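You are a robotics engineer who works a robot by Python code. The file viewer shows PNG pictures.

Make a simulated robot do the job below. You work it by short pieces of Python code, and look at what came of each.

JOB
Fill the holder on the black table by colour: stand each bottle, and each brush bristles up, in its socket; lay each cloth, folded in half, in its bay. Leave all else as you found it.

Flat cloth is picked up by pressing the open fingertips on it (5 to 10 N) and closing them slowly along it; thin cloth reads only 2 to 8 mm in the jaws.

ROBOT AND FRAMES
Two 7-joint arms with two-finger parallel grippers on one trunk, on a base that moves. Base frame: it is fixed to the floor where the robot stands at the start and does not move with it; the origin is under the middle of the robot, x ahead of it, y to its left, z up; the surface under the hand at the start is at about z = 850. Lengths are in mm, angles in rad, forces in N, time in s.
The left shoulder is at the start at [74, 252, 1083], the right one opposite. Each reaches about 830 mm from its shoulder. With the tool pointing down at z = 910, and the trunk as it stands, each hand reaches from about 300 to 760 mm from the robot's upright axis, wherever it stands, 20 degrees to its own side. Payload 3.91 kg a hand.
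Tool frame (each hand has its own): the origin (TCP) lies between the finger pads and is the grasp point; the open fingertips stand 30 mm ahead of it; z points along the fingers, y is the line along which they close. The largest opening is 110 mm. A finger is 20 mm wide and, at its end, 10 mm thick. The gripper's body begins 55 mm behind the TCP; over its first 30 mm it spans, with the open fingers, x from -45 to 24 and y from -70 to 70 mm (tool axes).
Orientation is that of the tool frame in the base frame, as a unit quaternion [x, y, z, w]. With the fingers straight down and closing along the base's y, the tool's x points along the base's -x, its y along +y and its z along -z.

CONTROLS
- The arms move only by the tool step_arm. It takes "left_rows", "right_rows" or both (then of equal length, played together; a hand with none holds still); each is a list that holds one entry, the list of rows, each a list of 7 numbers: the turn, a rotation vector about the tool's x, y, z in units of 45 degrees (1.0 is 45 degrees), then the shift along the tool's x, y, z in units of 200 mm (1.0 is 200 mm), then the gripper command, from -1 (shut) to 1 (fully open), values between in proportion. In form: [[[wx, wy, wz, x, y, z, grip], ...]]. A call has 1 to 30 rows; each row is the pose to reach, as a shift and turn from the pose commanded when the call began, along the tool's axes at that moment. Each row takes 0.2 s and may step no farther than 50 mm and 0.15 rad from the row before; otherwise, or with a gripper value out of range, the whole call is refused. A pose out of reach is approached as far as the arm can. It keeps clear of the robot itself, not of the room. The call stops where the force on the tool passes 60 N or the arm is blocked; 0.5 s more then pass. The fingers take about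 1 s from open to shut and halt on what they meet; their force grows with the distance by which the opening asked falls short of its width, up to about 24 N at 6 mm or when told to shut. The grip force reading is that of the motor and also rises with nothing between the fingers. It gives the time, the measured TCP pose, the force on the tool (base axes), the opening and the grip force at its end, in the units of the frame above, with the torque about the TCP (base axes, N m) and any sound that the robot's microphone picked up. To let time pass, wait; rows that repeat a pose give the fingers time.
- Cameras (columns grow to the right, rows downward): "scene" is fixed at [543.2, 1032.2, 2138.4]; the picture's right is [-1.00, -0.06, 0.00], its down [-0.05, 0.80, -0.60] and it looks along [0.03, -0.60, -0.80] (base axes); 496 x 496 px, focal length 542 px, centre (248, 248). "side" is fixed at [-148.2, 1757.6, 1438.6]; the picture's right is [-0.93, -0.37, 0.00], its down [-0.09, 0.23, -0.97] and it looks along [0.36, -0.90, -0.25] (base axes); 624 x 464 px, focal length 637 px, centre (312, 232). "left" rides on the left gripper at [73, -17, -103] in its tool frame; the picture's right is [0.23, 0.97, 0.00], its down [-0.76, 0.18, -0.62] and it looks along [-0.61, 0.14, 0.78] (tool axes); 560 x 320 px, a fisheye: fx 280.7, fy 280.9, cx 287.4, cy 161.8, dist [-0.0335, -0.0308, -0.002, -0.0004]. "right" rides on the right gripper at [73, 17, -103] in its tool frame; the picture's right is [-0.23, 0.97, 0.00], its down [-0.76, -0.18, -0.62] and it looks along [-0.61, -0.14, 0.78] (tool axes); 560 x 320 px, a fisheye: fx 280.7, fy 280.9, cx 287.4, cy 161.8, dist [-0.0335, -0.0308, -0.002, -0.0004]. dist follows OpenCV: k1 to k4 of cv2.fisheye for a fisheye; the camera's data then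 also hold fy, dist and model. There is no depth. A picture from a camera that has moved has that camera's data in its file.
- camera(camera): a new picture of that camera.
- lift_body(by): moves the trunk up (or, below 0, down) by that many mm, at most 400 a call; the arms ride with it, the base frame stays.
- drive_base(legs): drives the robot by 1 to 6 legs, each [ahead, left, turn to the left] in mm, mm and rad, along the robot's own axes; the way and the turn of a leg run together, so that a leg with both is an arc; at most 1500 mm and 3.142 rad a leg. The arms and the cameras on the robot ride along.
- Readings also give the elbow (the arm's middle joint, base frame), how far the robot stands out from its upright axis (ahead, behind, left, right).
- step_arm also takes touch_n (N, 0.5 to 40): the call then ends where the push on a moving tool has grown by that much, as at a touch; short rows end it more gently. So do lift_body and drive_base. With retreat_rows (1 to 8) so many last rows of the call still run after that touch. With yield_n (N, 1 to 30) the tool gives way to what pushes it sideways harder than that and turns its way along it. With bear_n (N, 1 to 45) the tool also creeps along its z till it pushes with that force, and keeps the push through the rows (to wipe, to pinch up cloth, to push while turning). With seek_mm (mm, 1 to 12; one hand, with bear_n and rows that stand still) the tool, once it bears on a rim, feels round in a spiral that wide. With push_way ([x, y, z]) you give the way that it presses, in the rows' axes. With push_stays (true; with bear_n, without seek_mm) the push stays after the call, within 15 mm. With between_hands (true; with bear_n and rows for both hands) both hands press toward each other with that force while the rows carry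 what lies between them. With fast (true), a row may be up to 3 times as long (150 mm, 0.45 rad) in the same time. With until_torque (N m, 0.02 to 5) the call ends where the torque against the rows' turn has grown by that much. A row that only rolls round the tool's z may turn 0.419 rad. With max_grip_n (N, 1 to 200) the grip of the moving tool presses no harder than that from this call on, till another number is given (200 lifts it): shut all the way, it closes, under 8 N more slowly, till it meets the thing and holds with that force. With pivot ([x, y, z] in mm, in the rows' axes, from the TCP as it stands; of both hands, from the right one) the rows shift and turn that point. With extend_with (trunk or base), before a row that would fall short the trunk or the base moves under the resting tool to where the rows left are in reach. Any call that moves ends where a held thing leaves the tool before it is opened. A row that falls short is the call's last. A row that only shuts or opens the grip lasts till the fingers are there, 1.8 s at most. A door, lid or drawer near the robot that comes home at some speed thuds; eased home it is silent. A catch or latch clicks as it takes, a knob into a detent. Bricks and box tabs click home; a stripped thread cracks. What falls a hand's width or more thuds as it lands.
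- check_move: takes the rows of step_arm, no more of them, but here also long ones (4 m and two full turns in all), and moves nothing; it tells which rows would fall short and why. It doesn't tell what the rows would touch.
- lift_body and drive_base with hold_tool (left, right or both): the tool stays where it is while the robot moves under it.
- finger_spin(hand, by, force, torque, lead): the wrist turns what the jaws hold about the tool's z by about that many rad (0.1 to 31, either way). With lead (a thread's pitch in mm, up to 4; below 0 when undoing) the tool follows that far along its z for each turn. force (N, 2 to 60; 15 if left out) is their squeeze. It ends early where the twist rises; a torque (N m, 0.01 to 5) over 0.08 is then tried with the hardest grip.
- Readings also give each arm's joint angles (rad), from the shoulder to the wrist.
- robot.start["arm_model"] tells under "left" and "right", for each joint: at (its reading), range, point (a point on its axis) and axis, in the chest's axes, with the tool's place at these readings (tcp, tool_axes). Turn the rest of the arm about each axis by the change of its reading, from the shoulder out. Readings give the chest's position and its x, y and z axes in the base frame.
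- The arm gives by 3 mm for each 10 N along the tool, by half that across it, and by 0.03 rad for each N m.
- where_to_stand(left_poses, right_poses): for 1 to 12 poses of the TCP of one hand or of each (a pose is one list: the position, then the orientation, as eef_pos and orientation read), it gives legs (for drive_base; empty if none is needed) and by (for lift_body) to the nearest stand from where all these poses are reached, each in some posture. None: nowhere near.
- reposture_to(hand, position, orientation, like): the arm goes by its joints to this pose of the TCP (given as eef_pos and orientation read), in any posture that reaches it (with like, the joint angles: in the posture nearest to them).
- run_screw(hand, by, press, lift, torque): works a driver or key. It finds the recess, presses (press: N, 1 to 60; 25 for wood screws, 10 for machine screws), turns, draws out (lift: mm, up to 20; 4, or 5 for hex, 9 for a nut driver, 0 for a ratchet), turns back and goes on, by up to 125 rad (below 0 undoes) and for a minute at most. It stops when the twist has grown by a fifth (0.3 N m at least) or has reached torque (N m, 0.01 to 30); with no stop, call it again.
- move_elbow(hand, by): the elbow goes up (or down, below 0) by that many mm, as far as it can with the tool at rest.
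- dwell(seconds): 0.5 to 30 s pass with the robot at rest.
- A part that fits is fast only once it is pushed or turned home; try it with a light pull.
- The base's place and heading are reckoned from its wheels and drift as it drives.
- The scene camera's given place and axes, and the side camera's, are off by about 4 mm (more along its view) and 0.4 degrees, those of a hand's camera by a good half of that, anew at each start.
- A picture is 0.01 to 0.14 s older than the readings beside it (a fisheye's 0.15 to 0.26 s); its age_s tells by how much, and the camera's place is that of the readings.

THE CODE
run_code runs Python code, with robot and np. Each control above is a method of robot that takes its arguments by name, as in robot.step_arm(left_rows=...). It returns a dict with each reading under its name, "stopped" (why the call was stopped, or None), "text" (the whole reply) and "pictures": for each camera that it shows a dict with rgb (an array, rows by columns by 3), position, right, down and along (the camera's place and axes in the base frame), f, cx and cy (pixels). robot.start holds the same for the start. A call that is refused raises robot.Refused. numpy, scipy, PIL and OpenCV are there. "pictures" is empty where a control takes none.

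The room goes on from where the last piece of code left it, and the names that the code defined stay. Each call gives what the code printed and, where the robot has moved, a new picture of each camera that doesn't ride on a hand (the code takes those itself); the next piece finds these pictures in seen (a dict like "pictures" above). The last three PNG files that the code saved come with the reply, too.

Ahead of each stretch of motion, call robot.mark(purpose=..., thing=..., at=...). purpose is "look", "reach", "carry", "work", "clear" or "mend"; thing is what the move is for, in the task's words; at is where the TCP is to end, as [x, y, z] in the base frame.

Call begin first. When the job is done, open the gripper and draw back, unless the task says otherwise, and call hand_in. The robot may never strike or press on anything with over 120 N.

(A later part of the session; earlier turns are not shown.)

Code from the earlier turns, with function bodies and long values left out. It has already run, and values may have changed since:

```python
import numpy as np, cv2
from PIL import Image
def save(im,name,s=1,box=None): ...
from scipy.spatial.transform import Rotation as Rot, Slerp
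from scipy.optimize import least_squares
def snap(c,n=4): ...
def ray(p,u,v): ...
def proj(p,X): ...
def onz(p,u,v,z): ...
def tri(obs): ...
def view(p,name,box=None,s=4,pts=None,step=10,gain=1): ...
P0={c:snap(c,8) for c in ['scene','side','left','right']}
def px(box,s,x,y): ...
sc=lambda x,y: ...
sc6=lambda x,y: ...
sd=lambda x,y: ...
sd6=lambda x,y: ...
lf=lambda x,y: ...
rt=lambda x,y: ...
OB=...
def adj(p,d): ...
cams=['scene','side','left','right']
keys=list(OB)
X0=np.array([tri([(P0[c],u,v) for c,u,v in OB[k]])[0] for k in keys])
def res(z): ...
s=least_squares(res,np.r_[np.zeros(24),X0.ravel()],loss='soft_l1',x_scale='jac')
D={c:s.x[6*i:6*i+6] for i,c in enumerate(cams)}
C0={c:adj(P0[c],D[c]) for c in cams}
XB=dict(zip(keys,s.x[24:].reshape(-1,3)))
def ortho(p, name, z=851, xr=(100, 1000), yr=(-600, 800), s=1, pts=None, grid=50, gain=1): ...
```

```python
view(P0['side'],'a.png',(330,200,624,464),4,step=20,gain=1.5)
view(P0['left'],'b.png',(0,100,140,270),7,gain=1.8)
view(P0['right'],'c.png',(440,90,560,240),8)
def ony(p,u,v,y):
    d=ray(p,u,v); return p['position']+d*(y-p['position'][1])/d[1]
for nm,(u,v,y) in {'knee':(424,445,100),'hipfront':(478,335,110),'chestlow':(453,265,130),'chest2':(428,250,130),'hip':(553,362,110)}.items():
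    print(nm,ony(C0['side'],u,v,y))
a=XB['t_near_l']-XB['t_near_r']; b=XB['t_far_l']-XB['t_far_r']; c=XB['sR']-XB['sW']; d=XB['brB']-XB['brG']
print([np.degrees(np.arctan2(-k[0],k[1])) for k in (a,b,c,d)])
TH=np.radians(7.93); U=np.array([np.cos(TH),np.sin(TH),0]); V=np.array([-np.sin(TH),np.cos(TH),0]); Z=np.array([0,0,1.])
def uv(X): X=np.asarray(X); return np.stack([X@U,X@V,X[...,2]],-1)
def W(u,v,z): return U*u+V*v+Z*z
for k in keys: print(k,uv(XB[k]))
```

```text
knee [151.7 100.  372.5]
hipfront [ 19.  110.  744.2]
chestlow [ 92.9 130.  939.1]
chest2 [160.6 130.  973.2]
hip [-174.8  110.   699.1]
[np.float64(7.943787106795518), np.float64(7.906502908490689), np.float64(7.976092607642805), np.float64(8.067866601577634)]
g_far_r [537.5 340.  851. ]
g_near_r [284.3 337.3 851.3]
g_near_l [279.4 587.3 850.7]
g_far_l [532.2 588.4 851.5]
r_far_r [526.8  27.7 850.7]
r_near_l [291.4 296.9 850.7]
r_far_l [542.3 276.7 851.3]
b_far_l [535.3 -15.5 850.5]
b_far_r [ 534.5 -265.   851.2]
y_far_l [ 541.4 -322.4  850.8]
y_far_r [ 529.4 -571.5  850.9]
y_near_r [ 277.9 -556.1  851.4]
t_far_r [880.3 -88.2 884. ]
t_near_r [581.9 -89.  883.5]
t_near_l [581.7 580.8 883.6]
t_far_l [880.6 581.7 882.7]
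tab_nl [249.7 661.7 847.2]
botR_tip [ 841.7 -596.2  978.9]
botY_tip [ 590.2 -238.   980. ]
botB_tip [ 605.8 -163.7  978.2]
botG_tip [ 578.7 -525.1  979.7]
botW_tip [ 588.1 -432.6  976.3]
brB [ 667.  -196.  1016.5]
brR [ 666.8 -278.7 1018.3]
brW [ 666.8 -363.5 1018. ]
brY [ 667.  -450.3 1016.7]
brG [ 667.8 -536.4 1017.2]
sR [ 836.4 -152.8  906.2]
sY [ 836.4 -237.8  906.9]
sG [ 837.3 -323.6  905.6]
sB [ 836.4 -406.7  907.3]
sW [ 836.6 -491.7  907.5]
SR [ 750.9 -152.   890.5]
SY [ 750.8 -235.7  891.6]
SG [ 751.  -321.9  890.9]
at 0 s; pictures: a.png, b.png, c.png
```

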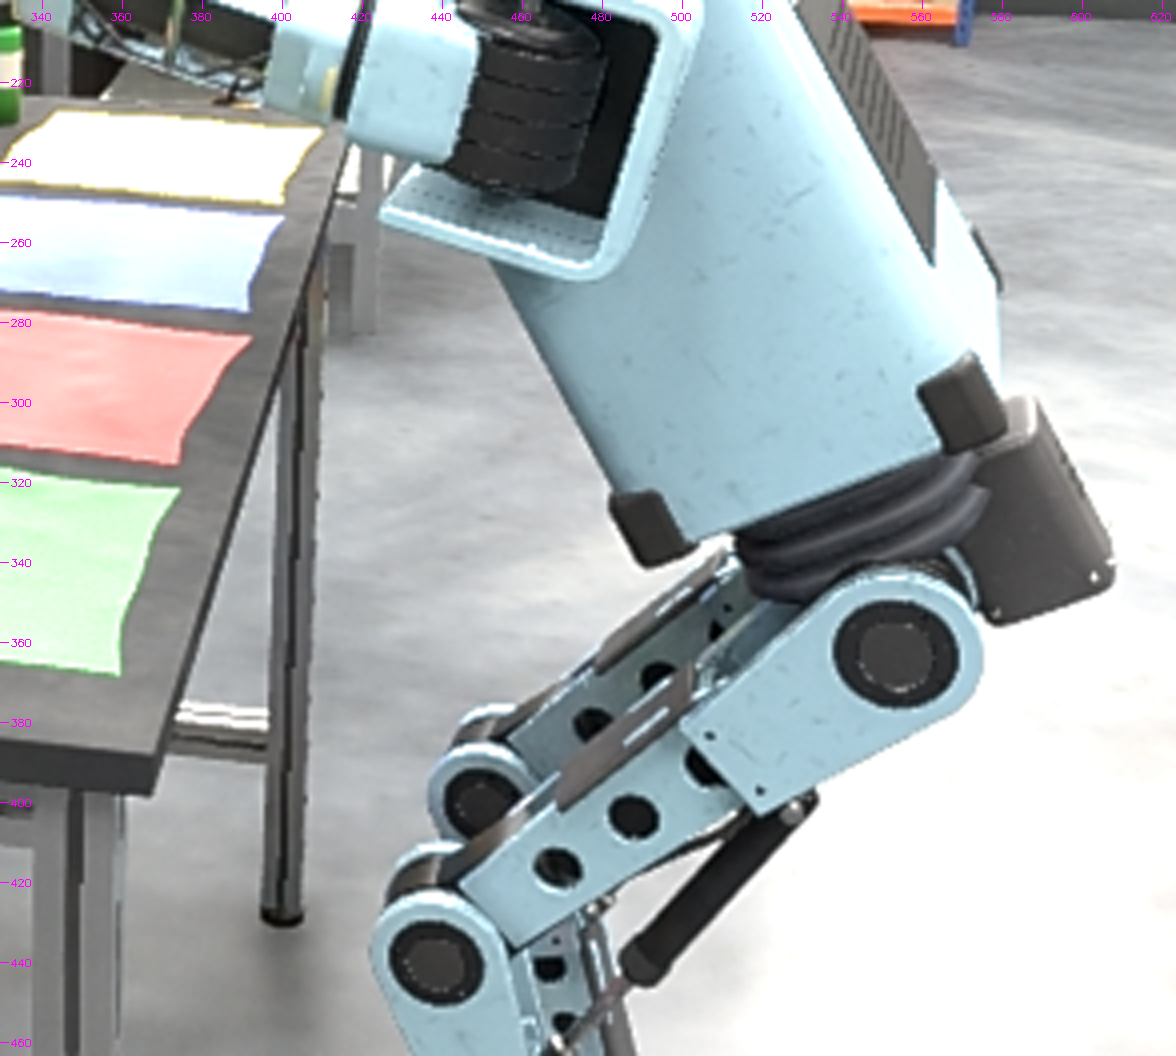

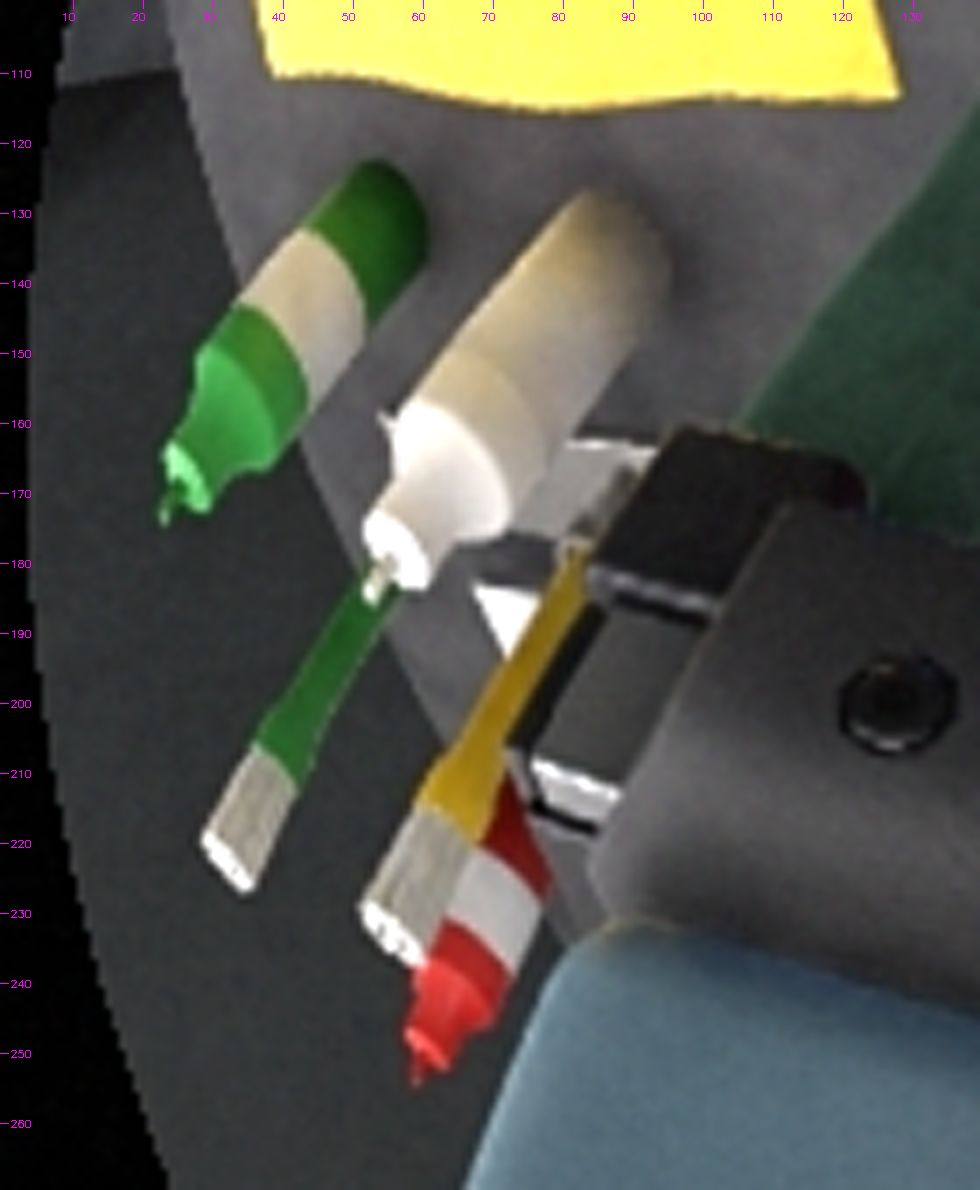

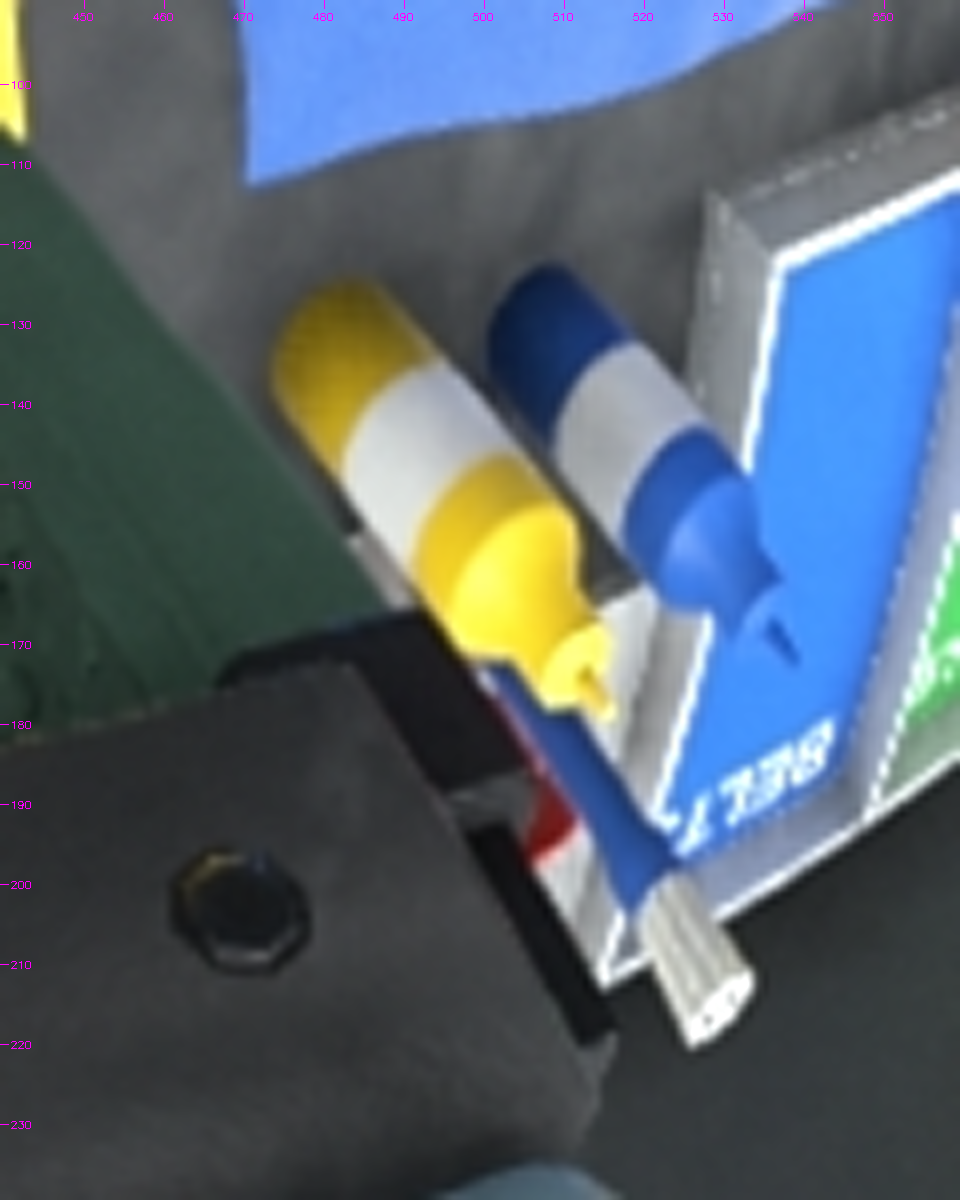

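```python
AM=robot.start['arm_model']
def fk(h,q,full=False):
    m=AM[h]; R=np.eye(3); t=np.zeros(3); pts=[]; axs=[]
    for i in range(7):
        p=np.array(m['point'][i]); a=np.array(m['axis'][i]); a=a/np.linalg.norm(a)
        pts.append(R@p+t); axs.append(R@a)
        Ri=Rot.from_rotvec(a*(q[i]-m['at'][i])).as_matrix()
        t=t+R@(p-Ri@p); R=R@Ri
    P=R@np.array(m['tcp'])+t; Rt=R@np.array(m['tool_axes']).T
    return (P,Rt,np.array(pts),np.array(axs)) if full else (P,Rt)
S=robot.start
def chest(S): return np.array(S['chest position']),np.array(S['chest axes']).T
cp,cR=chest(S)
for h in ['left','right']:
    P_,R_,pts,axs=fk(h,S[h+'_joint angles'],True)
    print(h,cR@P_+cp,S[h+'_eef_pos'],Rot.from_matrix(cR@R_).as_quat().round(3).tolist())
    print((cR@pts.T).T+cp)
    q=np.array(S[h+'_joint angles']); 
    for e in [0.035,0.3,0.6,0.9,1.2]:
        q[3]=e; _,_,pts,_=fk(h,q,True); print(e,np.linalg.norm(pts[5]-pts[1]).round(0),end='; ')
    print()
def ori(yaw=0,tilt=0,roll=0):
    # table-relative: yaw about z, tilt = fingers lean forward (+u), roll = fingers lean to +v ; degrees
    R0=np.array([[-1,0,0],[0,1,0],[0,0,-1.]])
    return Rot.from_euler('z',TH+np.radians(yaw)).as_matrix()@Rot.from_euler('x',np.radians(roll)).as_matrix()@Rot.from_euler('y',-np.radians(tilt)).as_matrix()@R0
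def pose(p,R): return list(map(float,p))+Rot.from_matrix(R).as_quat().tolist()
print(ori(0,20).round(2).tolist())
for th in (15,20,25,30):
    ps=[pose(W(836,v,z),ori(0,th)) for v in(-152,-492) for z in (975,1035)]+[pose(W(667,-536,975),ori(0,th)),pose(W(842,-596,935),ori(-20,30)),pose(W(579,-525,935),ori(0,th))]
    r=robot.where_to_stand(right_poses=ps); print(th,r['text'])
```

```text
left [ 430.3  -30.2 1079.6] [430.3, -30.4, 1079.9] [0.001, 1.0, 0.004, 0.001]
[[  73.8  182.1 1082.5]
 [  73.8  252.1 1082.5]
 [ 171.1  261.4 1102.5]
 [ 398.9  254.8 1159.4]
 [ 428.7  164.7 1198.9]
 [ 429.8  -31.9 1269.6]
 [ 429.9  -31.4 1214.6]]
0.035 641.0; 0.3 642.0; 0.6 629.0; 0.9 602.0; 1.2 562.0; 
right [ 393.1 -470.8 1109.6] [392.8, -471.0, 1109.8] [0.002, 1.0, -0.002, -0.004]
[[  73.8 -181.9 1082.5]
 [  73.8 -251.9 1082.5]
 [  75.6 -343.9 1121.2]
 [ 108.2 -554.2 1220.7]
 [ 204.6 -544.9 1255.1]
 [ 394.6 -470.2 1299.6]
 [ 394.1 -470.4 1244.6]]
0.035 641.0; 0.3 642.0; 0.6 629.0; 0.9 603.0; 1.2 562.0; 
[[-0.93, -0.14, 0.34], [-0.13, 0.99, 0.05], [-0.34, 0.0, -0.94]]
15 legs: [[150.0, -150.0, 0.0], [0.0, 0.0, 0.524]]
by: 0.0
20 legs: [[150.0, -150.0, 0.0], [0.0, 0.0, 0.524]]
by: 0.0
25 legs: [[150.0, -150.0, 0.0], [0.0, 0.0, 0.524]]
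by: 0.0
30 legs: [[150.0, -75.0, 0.0], [0.0, 0.0, 0.524]]
by: 100.0
at 0 s; pictures: scene, side
```

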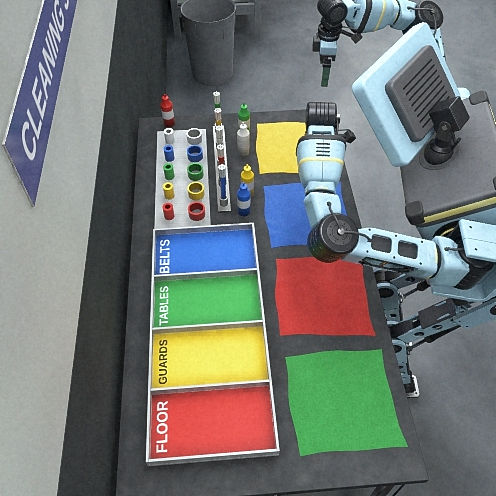

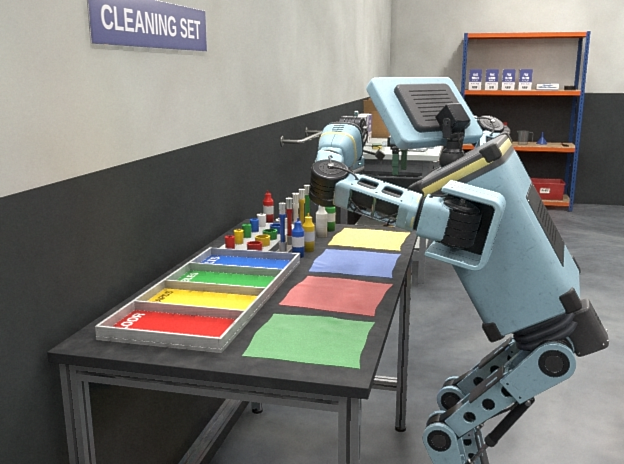

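```python
for (u,v) in [(455,265),(465,284),(475,303),(481,315)]:
    print([ony(C0['side'],u,v,y).round(0).tolist() for y in (170,130)])
print('guard',[ony(C0['side'],u,v,y).round(0).tolist() for (u,v,y) in [(425,253,320),(475,268,320),(425,253,250)]])
ST=dict(robot.start)
def upd(r):
    global ST
    for k in r:
        if k not in('pictures','text'): ST[k]=r[k]
    return r
def cur(h): return np.array(ST[h+'_eef_pos'],float),Rot.from_quat(ST[h+'_orientation']).as_matrix()
def row(p0,R0,p,R,g):
    return list(Rot.from_matrix(R0.T@R).as_rotvec()/(np.pi/4))+list(R0.T@(p-p0)/200)+[float(g)]
def rel(p,R,base):
    # pose as it would be for the robot as it stands now, if the robot stood at base
    b0=ST['robot x, y, heading']
    Rz=Rot.from_euler('z',b0[2]-base[2]).as_matrix()
    return Rz@(p-np.array([base[0],base[1],0]))+np.array([b0[0],b0[1],0]),Rz@R
B1=np.r_[W(80,-130,0)[:2],TH+np.radians(20)]
print(B1)
p0,R0=cur('right')
for nm,(u,v,z,yw,th) in {'sR':(836,-152,1035,0,18),'sW':(836,-492,1035,0,18),'bR':(842,-596,935,-15,22),'brB':(667,-196,975,0,18),'bG':(579,-525,935,0,18),'bB':(606,-164,935,0,18)}.items():
    p,R=rel(W(u,v,z),ori(yw,th),B1)
    r=robot.check_move(right_rows=[[row(p0,R0,p,R,0)]]); print(nm,r['text'])
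print(r.keys())
```

```text
[[82.0, 170.0, 952.0], [88.0, 130.0, 940.0]]
[[54.0, 170.0, 904.0], [59.0, 130.0, 891.0]]
[[26.0, 170.0, 856.0], [30.0, 130.0, 841.0]]
[[9.0, 170.0, 826.0], [13.0, 130.0, 810.0]]
guard [[131.0, 320.0, 1019.0], [15.0, 320.0, 996.0], [145.0, 250.0, 999.0]]
[  97.2 -117.7    0.5]
sR right hand would fall short: row 1 (row 1: joint 2 at its end (1 is at the shoulder); short by 25.0 mm and 0.035 rad; another posture of the arm reaches the last pose; with extend_with the robot looks for a place from which the rows are in reach)
sW every row is in reach
bR every row is in reach
brB every row is in reach
bG every row is in reach
bB every row is in reach
dict_keys(['stopped', 'text', 'every row is in reach', 'pictures'])
at 0 s; pictures: scene, side
```

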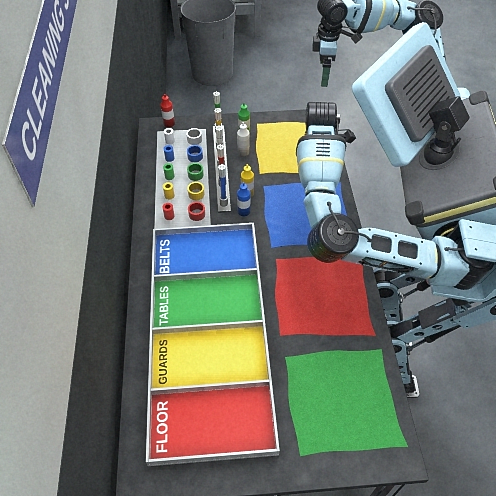

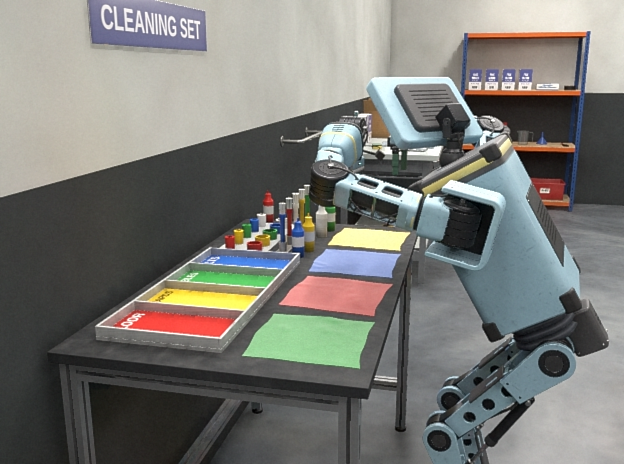

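```python
np.set_printoptions(suppress=True,precision=2,linewidth=170)
CH0=np.array([56.6,0.1,1092.8]); CR0=np.array(robot.start['chest axes']).T
def chest_at(base,dz=0):
    Rz=Rot.from_euler('z',base[2]).as_matrix()
    return Rz@(CH0+[0,0,dz])+[base[0],base[1],0],Rz@CR0
def ik(h,p,R,q0,ch,w=0.5,mid=0.0):
    cp,cR=ch; pt=cR.T@(p-cp); Rt=cR.T@R
    lo,hi=np.array(AM[h]['range']).T; q0=np.clip(q0,lo+1e-3,hi-1e-3)
    def f(q):
        P_,R_=fk(h,q); x=(2*q-lo-hi)/(hi-lo)
        return np.r_[P_-pt,Rot.from_matrix(R_@Rt.T).as_rotvec()*300,w*(q-q0),mid*x**4]
    s=least_squares(f,q0,bounds=(lo,hi),max_nfev=60)
    return s.x,np.linalg.norm(s.fun[:6])
def links(h,q,ch):
    P_,R_,pts,_=fk(h,q,True); return (ch[1]@np.vstack([pts,P_]).T).T+ch[0]
B1=np.r_[W(130,-90,0)[:2],TH+np.radians(10)]
ch=chest_at(B1); print('shoulder',uv(links('right',S['right_joint angles'],ch)[1]))
T={'brY':(667,-450,1060,0,18),'brG':(667,-536,975,0,18),'sR':(836,-152,1035,0,18),'sW':(836,-492,1035,0,18),'bR':(842,-596,935,-15,22),'brB':(667,-196,975,0,18),'bG':(579,-525,935,0,18),'bB':(606,-164,935,0,18)}
for q0 in [S['right_joint angles'],[2.0,0.8,-1.2,1.3,2.05,-1.5,0.4],[2.0,0.8,-1.2,1.3,-1.2,1.5,-1.0],[1.7,0.6,-0.8,1.3,1.5,-1.5,0.4]]:
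    print('seed',q0)
    for nm,(u,v,z,yw,th) in T.items():
        q,e=ik('right',W(u,v,z),ori(yw,th),np.array(q0),ch,mid=1.5)
        print(nm,q,round(e,1),'elbow',uv(links('right',q,ch)[3]).round(0))
```

```text
shoulder [ 246.37 -325.27 1082.51]
seed [0.492, 1.969, 0.396, 1.803, 2.047, -1.794, 0.379]
brY [ 0.38  1.98  0.37  1.93  1.82 -1.36  0.67] 0.0 elbow [ 348. -614. 1217.]
brG [ 0.33  1.54  0.45  1.89  1.48 -1.53  0.47] 0.0 elbow [ 331. -649. 1080.]
sR [-0.8   2.57  1.57  1.38  1.47 -1.48  0.98] 43.6 elbow [ 556. -429. 1151.]
sW [-0.38  2.22  0.87  1.13  1.89 -1.28  0.26] 0.0 elbow [ 473. -542. 1199.]
bR [-0.49  2.13  0.68  1.04  1.9  -1.    0.35] 0.0 elbow [ 469. -561. 1162.]
brB [-0.5   2.4   1.15  2.02  1.59 -1.31  1.42] 0.0 elbow [ 512. -485. 1207.]
bG [-0.27  1.26  1.08  2.21  1.38 -1.62  0.52] 0.0 elbow [ 257. -653. 1019.]
bB [-0.6   2.47  1.21  2.21  1.47 -1.34  1.7 ] 0.0 elbow [ 532. -464. 1188.]
seed [2.0, 0.8, -1.2, 1.3, 2.05, -1.5, 0.4]
brY [ 2.3   1.37 -1.29  1.93  1.56 -1.76  0.72] 0.0 elbow [ 391. -625. 1109.]
brG [ 1.89  1.58 -1.13  1.89  1.5  -1.5   0.47] 0.0 elbow [ 329. -649. 1090.]
sR [ 2.35  0.4  -1.58  1.12  1.49 -1.55  0.89] 0.0 elbow [ 568. -372. 1159.]
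sW [ 2.3   1.01 -1.45  1.13  1.45 -1.57  0.29] 0.0 elbow [ 488. -552. 1125.]
bR [ 2.05  1.11 -1.36  1.04  1.33 -1.33  0.36] 0.0 elbow [ 466. -577. 1078.]
brB [ 2.32  0.79 -1.59  2.02  1.45 -1.57  1.4 ] 0.0 elbow [ 530. -494. 1134.]
bG [ 1.79  1.86 -1.2   2.21  1.51 -1.3   0.57] 0.0 elbow [ 242. -658. 1115.]
bB [ 2.28  0.72 -1.64  2.21  1.38 -1.56  1.66] 0.0 elbow [ 543. -472. 1125.]
seed [2.0, 0.8, -1.2, 1.3, -1.2, 1.5, -1.0]
brY [ 2.31  1.37 -1.29  1.93 -1.58  1.76 -2.43] 0.0 elbow [ 391. -625. 1109.]
brG [ 1.89  1.58 -1.13  1.89 -1.64  1.5  -2.67] 0.0 elbow [ 329. -649. 1090.]
sR [ 2.37  0.4  -1.61  1.12 -1.63  1.53 -2.25] 0.0 elbow [ 567. -372. 1163.]
sW [ 2.34  1.01 -1.51  1.13 -1.66  1.55 -2.85] 0.0 elbow [ 487. -552. 1130.]
bR [ 2.13  1.12 -1.51  1.04 -1.74  1.29 -2.77] 0.0 elbow [ 465. -578. 1088.]
brB [ 2.33  0.79 -1.61  2.02 -1.69  1.56 -1.74] 0.0 elbow [ 530. -494. 1137.]
bG [ 1.74  1.87 -1.17  2.21 -1.62  1.28 -2.58] 0.0 elbow [ 241. -657. 1119.]
bB [ 2.3   0.72 -1.66  2.21 -1.75  1.54 -1.48] 0.0 elbow [ 543. -472. 1130.]
seed [1.7, 0.6, -0.8, 1.3, 1.5, -1.5, 0.4]
brY [ 2.22  1.37 -1.19  1.93  1.55 -1.78  0.72] 0.0 elbow [ 394. -624. 1104.]
brG [ 1.6   1.59 -0.85  1.89  1.5  -1.49  0.47] 0.0 elbow [ 328. -649. 1092.]
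sR [ 2.3   0.4  -1.48  1.12  1.41 -1.6   0.88] 0.0 elbow [ 571. -371. 1145.]
sW [ 2.23  1.   -1.31  1.13  1.38 -1.62  0.28] 0.0 elbow [ 492. -550. 1114.]
bR [ 1.84  1.07 -0.99  1.04  1.16 -1.43  0.33] 0.0 elbow [ 471. -571. 1050.]
brB [ 2.26  0.79 -1.52  2.02  1.43 -1.61  1.4 ] 0.0 elbow [ 532. -493. 1123.]
bG [ 1.63  1.89 -1.08  2.21  1.54 -1.24  0.57] 0.0 elbow [ 241. -656. 1131.]
bB [ 2.23  0.72 -1.59  2.21  1.36 -1.6   1.66] 0.0 elbow [ 545. -473. 1113.]
at 0 s; pictures: none, as the robot has not moved
```

```python
def G(mm): return float(np.clip(mm/55-1,-1,1))
GR={'left':1.0,'right':1.0}
def brief(r,hs=('left','right')):
    print('t',r.get('clock'),'stopped:',r['stopped'])
    for h in hs:
        print(' ',h,'uvz',uv(np.array(r[h+'_eef_pos'])).round(1),'F',r[h+'_contact_force'],'gap',r[h+'_finger_gap'],'gf',r[h+'_grip_force'],'q',np.round(r[h+'_joint angles'],2))
    for l in r['text'].split('\n'):
        if any(w in l.lower() for w in('sound','heard','short','thud','click','mean')): print('  !',l)
def leg_to(base):
    b=ST['robot x, y, heading']; ph=base[2]-b[2]
    d=Rot.from_euler('z',-b[2]).as_matrix()[:2,:2]@(np.array(base[:2])-b[:2])
    if abs(ph)>1e-4:
        A=np.array([[np.sin(ph),-(1-np.cos(ph))],[1-np.cos(ph),np.sin(ph)]])/ph; d=np.linalg.solve(A,d)
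    return [float(d[0]),float(d[1]),float(ph)]
def mark(purpose,thing,at): robot.mark(purpose=purpose,thing=thing,at=[float(a) for a in at])
TILT=18
RB=ori(0,TILT)
mark('reach','green brush',W(667,-536,970))
lg=leg_to(B1); print(lg)
r=upd(robot.drive_base(legs=[lg])); print(r['text'])
P1={c:snap(c,4) for c in ['left','right']}
ch=chest(ST)
pA=W(645,-536,1075)
q,e=ik('right',pA,RB,np.array([2.1,1.4,-1.2,1.9,1.55,-1.6,0.6]),ch); print(q,e)
q0=np.array(ST['right_joint angles'])
for t in np.linspace(0,1,7): print(uv(links('right',q0+(q-q0)*t,ch)[[3,7]]).round(0).tolist())
```

```text
[128.40026100157658, -94.3263098073835, 0.31493753488258325]
clock: 1.9
left_eef_pos: [557.7, 29.5, 1079.6]
left_orientation: [-0.155, 0.988, 0.004, 0.0]
left_contact_force: [0.0, -0.1, 0.2]
left_wrist_torque: [0.03, 0.0, 0.0]
left_finger_gap: 110.0
left_grip_force: 0.1
left_joint angles: [2.314, 0.093, -1.234, 1.585, -1.354, 1.925, -1.58]
left_elbow: [440.1, 291.0, 1160.2]
right_eef_pos: [657.3, -401.2, 1109.3]
right_orientation: [-0.153, 0.988, -0.002, -0.004]
right_contact_force: [-0.1, 0.0, -0.2]
right_wrist_torque: [0.0, -0.02, 0.02]
right_finger_gap: 110.0
right_grip_force: 0.0
right_joint angles: [0.492, 1.969, 0.396, 1.803, 2.047, -1.794, 0.379]
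right_elbow: [410.8, -568.0, 1221.0]
trunk travel left (down, up): [-346.0, 168.0]
robot x, y, heading: [139.2, -72.4, 0.311]
stands out: [490.0, 310.0, 320.0, 630.0]
chest position: [193.0, -55.8, 1092.7]
chest axes: [[0.8158, 0.2629, -0.5151], [-0.3066, 0.9518, 0.0002], [0.4903, 0.1578, 0.8571]]
[ 2.2   1.52 -1.12  1.84  1.57 -1.81  0.47] 0.0003457178692680297
[[330.0, -619.0, 1220.0], [596.0, -488.0, 1109.0]]
[[301.0, -636.0, 1196.0], [586.0, -530.0, 1104.0]]
[[287.0, -648.0, 1165.0], [582.0, -557.0, 1090.0]]
[[287.0, -654.0, 1135.0], [588.0, -569.0, 1074.0]]
[[299.0, -655.0, 1111.0], [603.0, -566.0, 1063.0]]
[[320.0, -652.0, 1098.0], [623.0, -553.0, 1063.0]]
[[344.0, -646.0, 1099.0], [645.0, -536.0, 1075.0]]
at 2 s; pictures: scene, side
```

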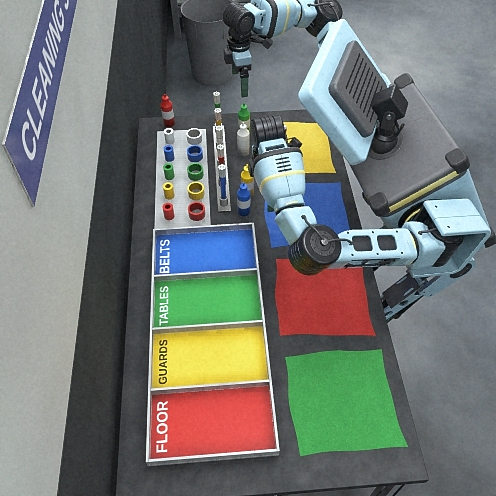

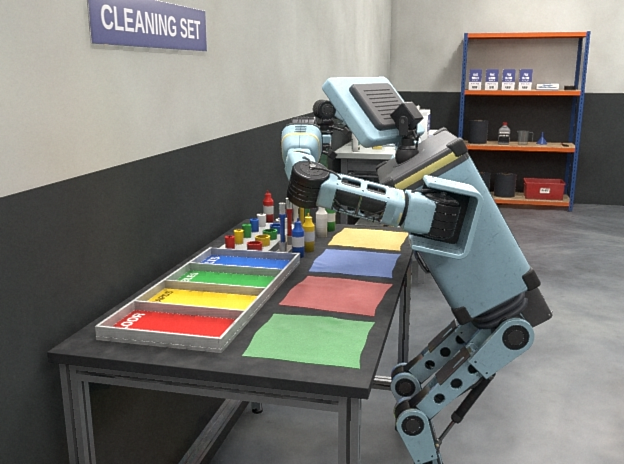

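```python
pA=W(667,-536,970)-RB[:,2]*115
print(uv(pA))
q,e=ik('right',pA,RB,np.array([2.1,1.4,-1.2,1.9,1.55,-1.6,0.6]),ch)
r=upd(robot.reposture_to(hand='right',position=pA.tolist(),orientation=Rot.from_matrix(RB).as_quat().tolist(),like=q.tolist())); brief(r)
R1=snap('right',6)
pts=[XB[k] for k in keys if k[:2] in('br','bo') or k[0] in 'sS']
view(R1,'a.png',s=3,pts=pts,step=20)
view(P1['right'],'b.png',s=2,pts=pts,step=20)
view(P1['left'],'c.png',s=2,pts=pts,step=20,gain=1.5)
```

```text
[ 631.46 -536.   1079.37]
t 6.0 stopped: None
  left uvz [ 556.   -47.9 1079.6] F [-0.2, -0.1, -0.1] gap 110.0 gf 0.1 q [ 2.31  0.09 -1.24  1.59 -1.36  1.92 -1.58]
  right uvz [ 632.1 -536.1 1078.9] F [-0.5, -0.1, -0.7] gap 110.0 gf 0.1 q [ 1.81  1.54 -0.71  1.87  1.58 -1.84  0.49]
at 6 s; pictures: scene, side, a.png, b.png, c.png
```

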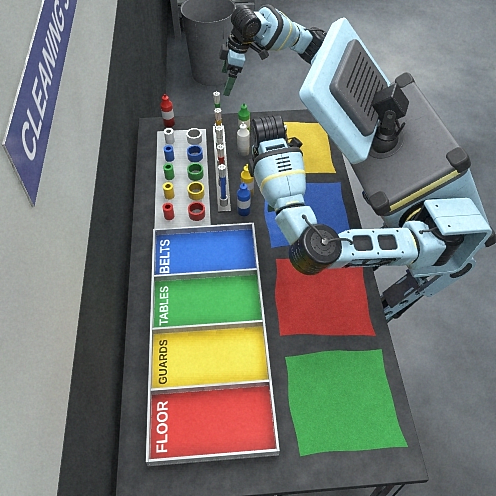

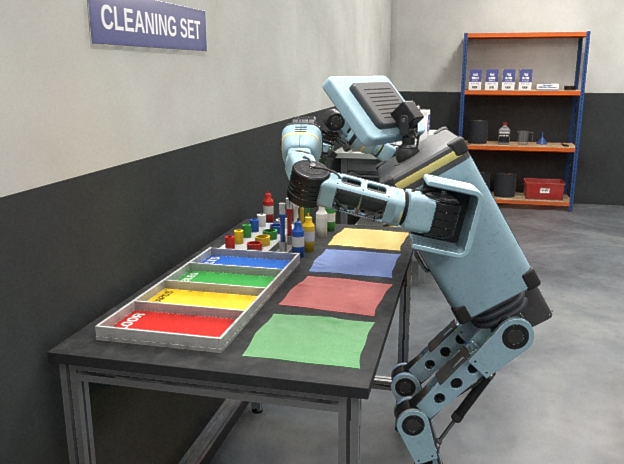

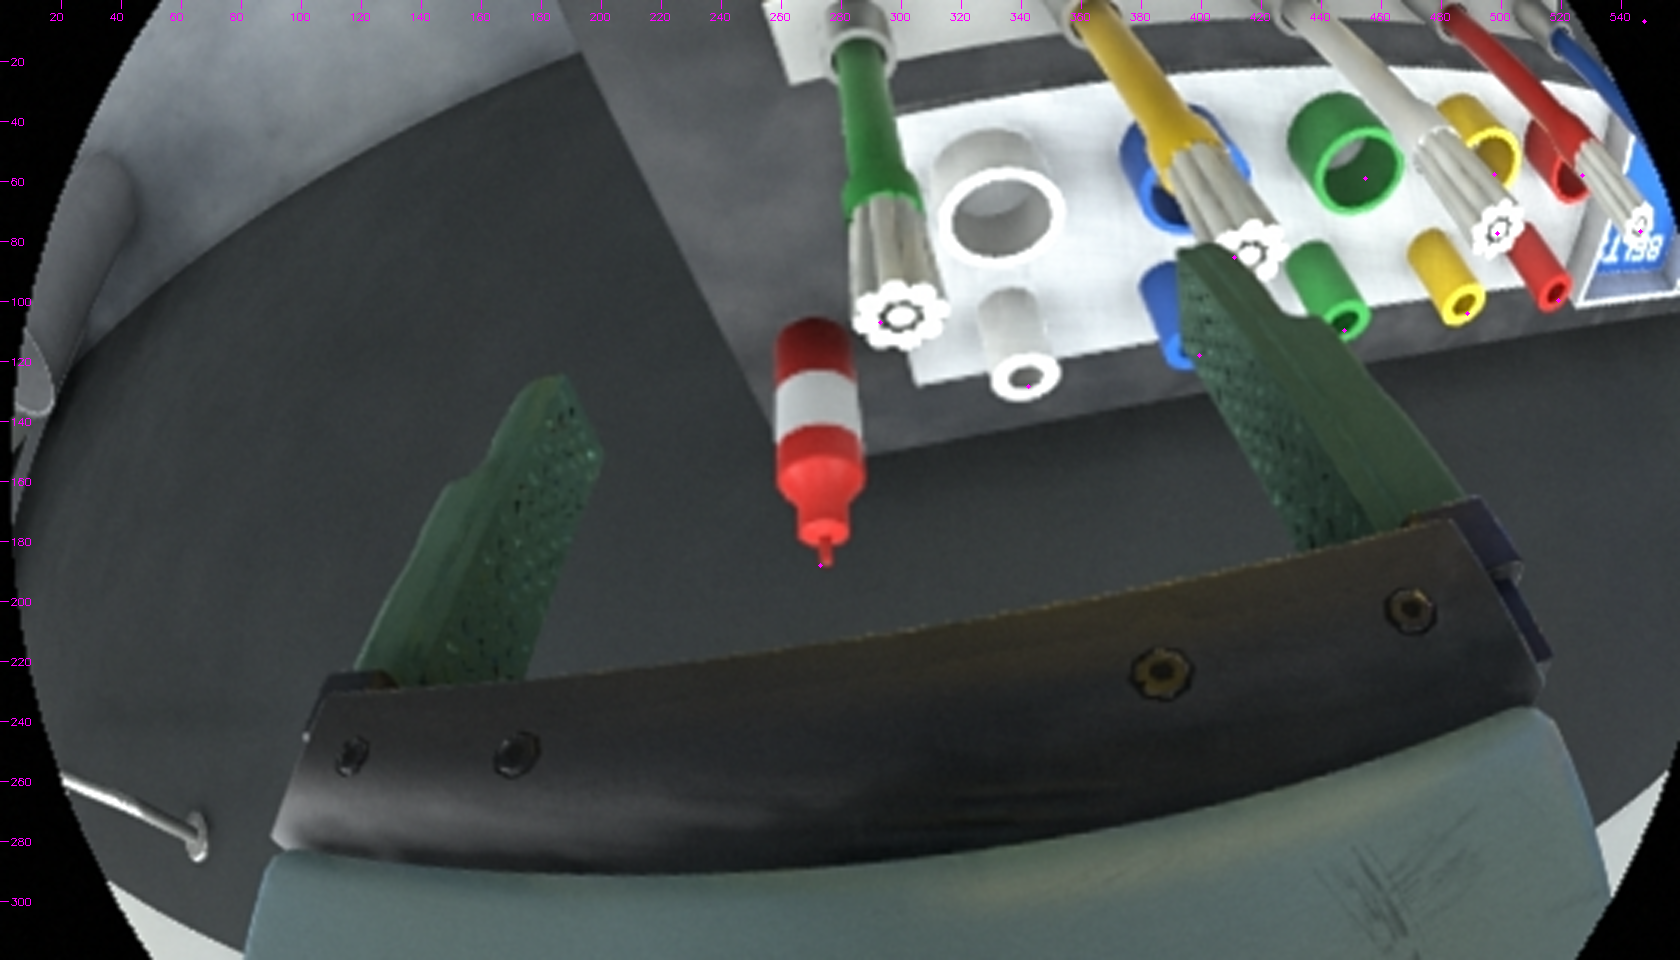

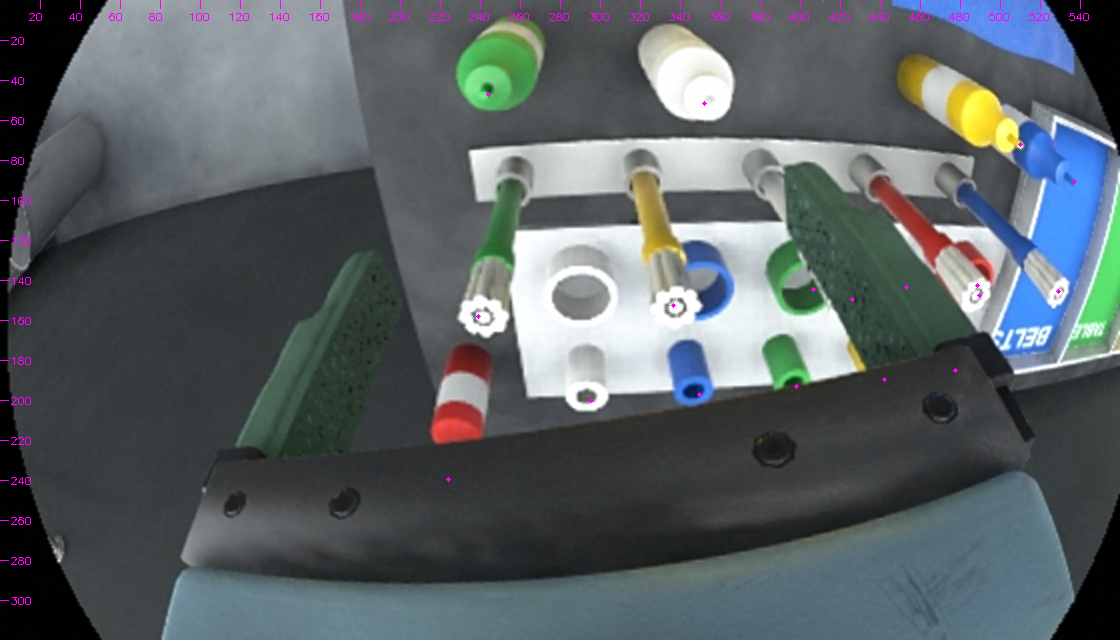

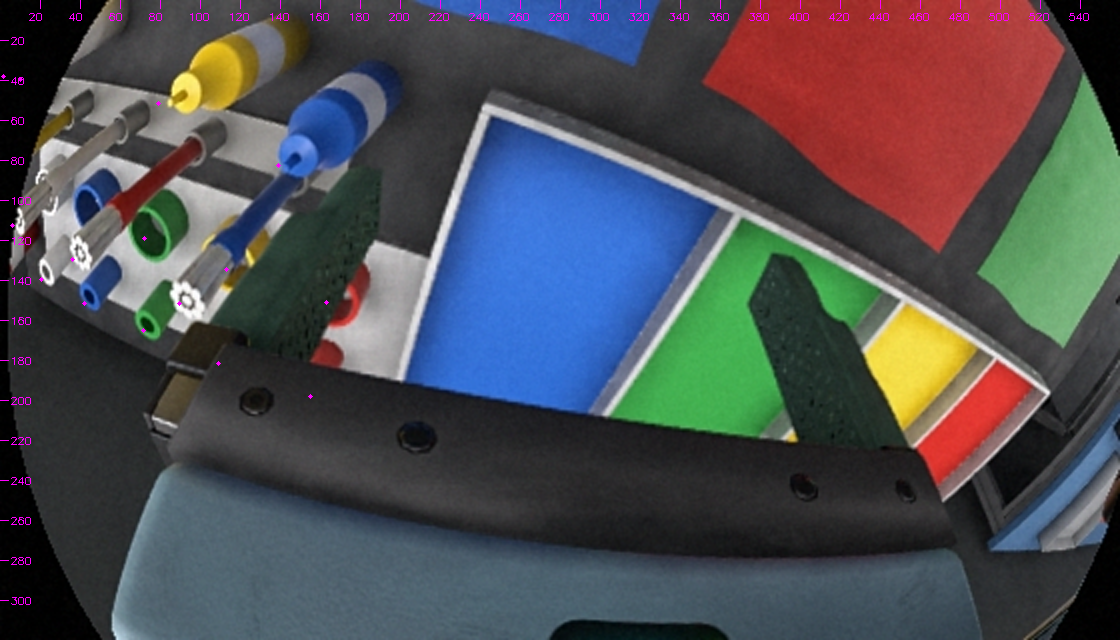

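```python
p_,R_=cur('right'); R1['tcp']=p_; R1['R']=R_
tips=[p_+R_@np.array([x,y,30]) for x in(-10,10) for y in(-65,-55,55,65)]
view(R1,'a.png',(250,0,420,140),8)
view(R1,'b.png',(410,10,560,130),9)
view(R1,'c.png',(140,70,450,200),5,pts=tips,gain=1.6)
print(R_.T@(R1['position']-p_),[R_.T@R1[k] for k in('right','down','along')])
```

```text
[  73.09   16.53 -103.09] [array([-0.23,  0.97,  0.  ]), array([-0.76, -0.18, -0.62]), array([-0.61, -0.14,  0.78])]
at 6 s; pictures: a.png, b.png, c.png
```

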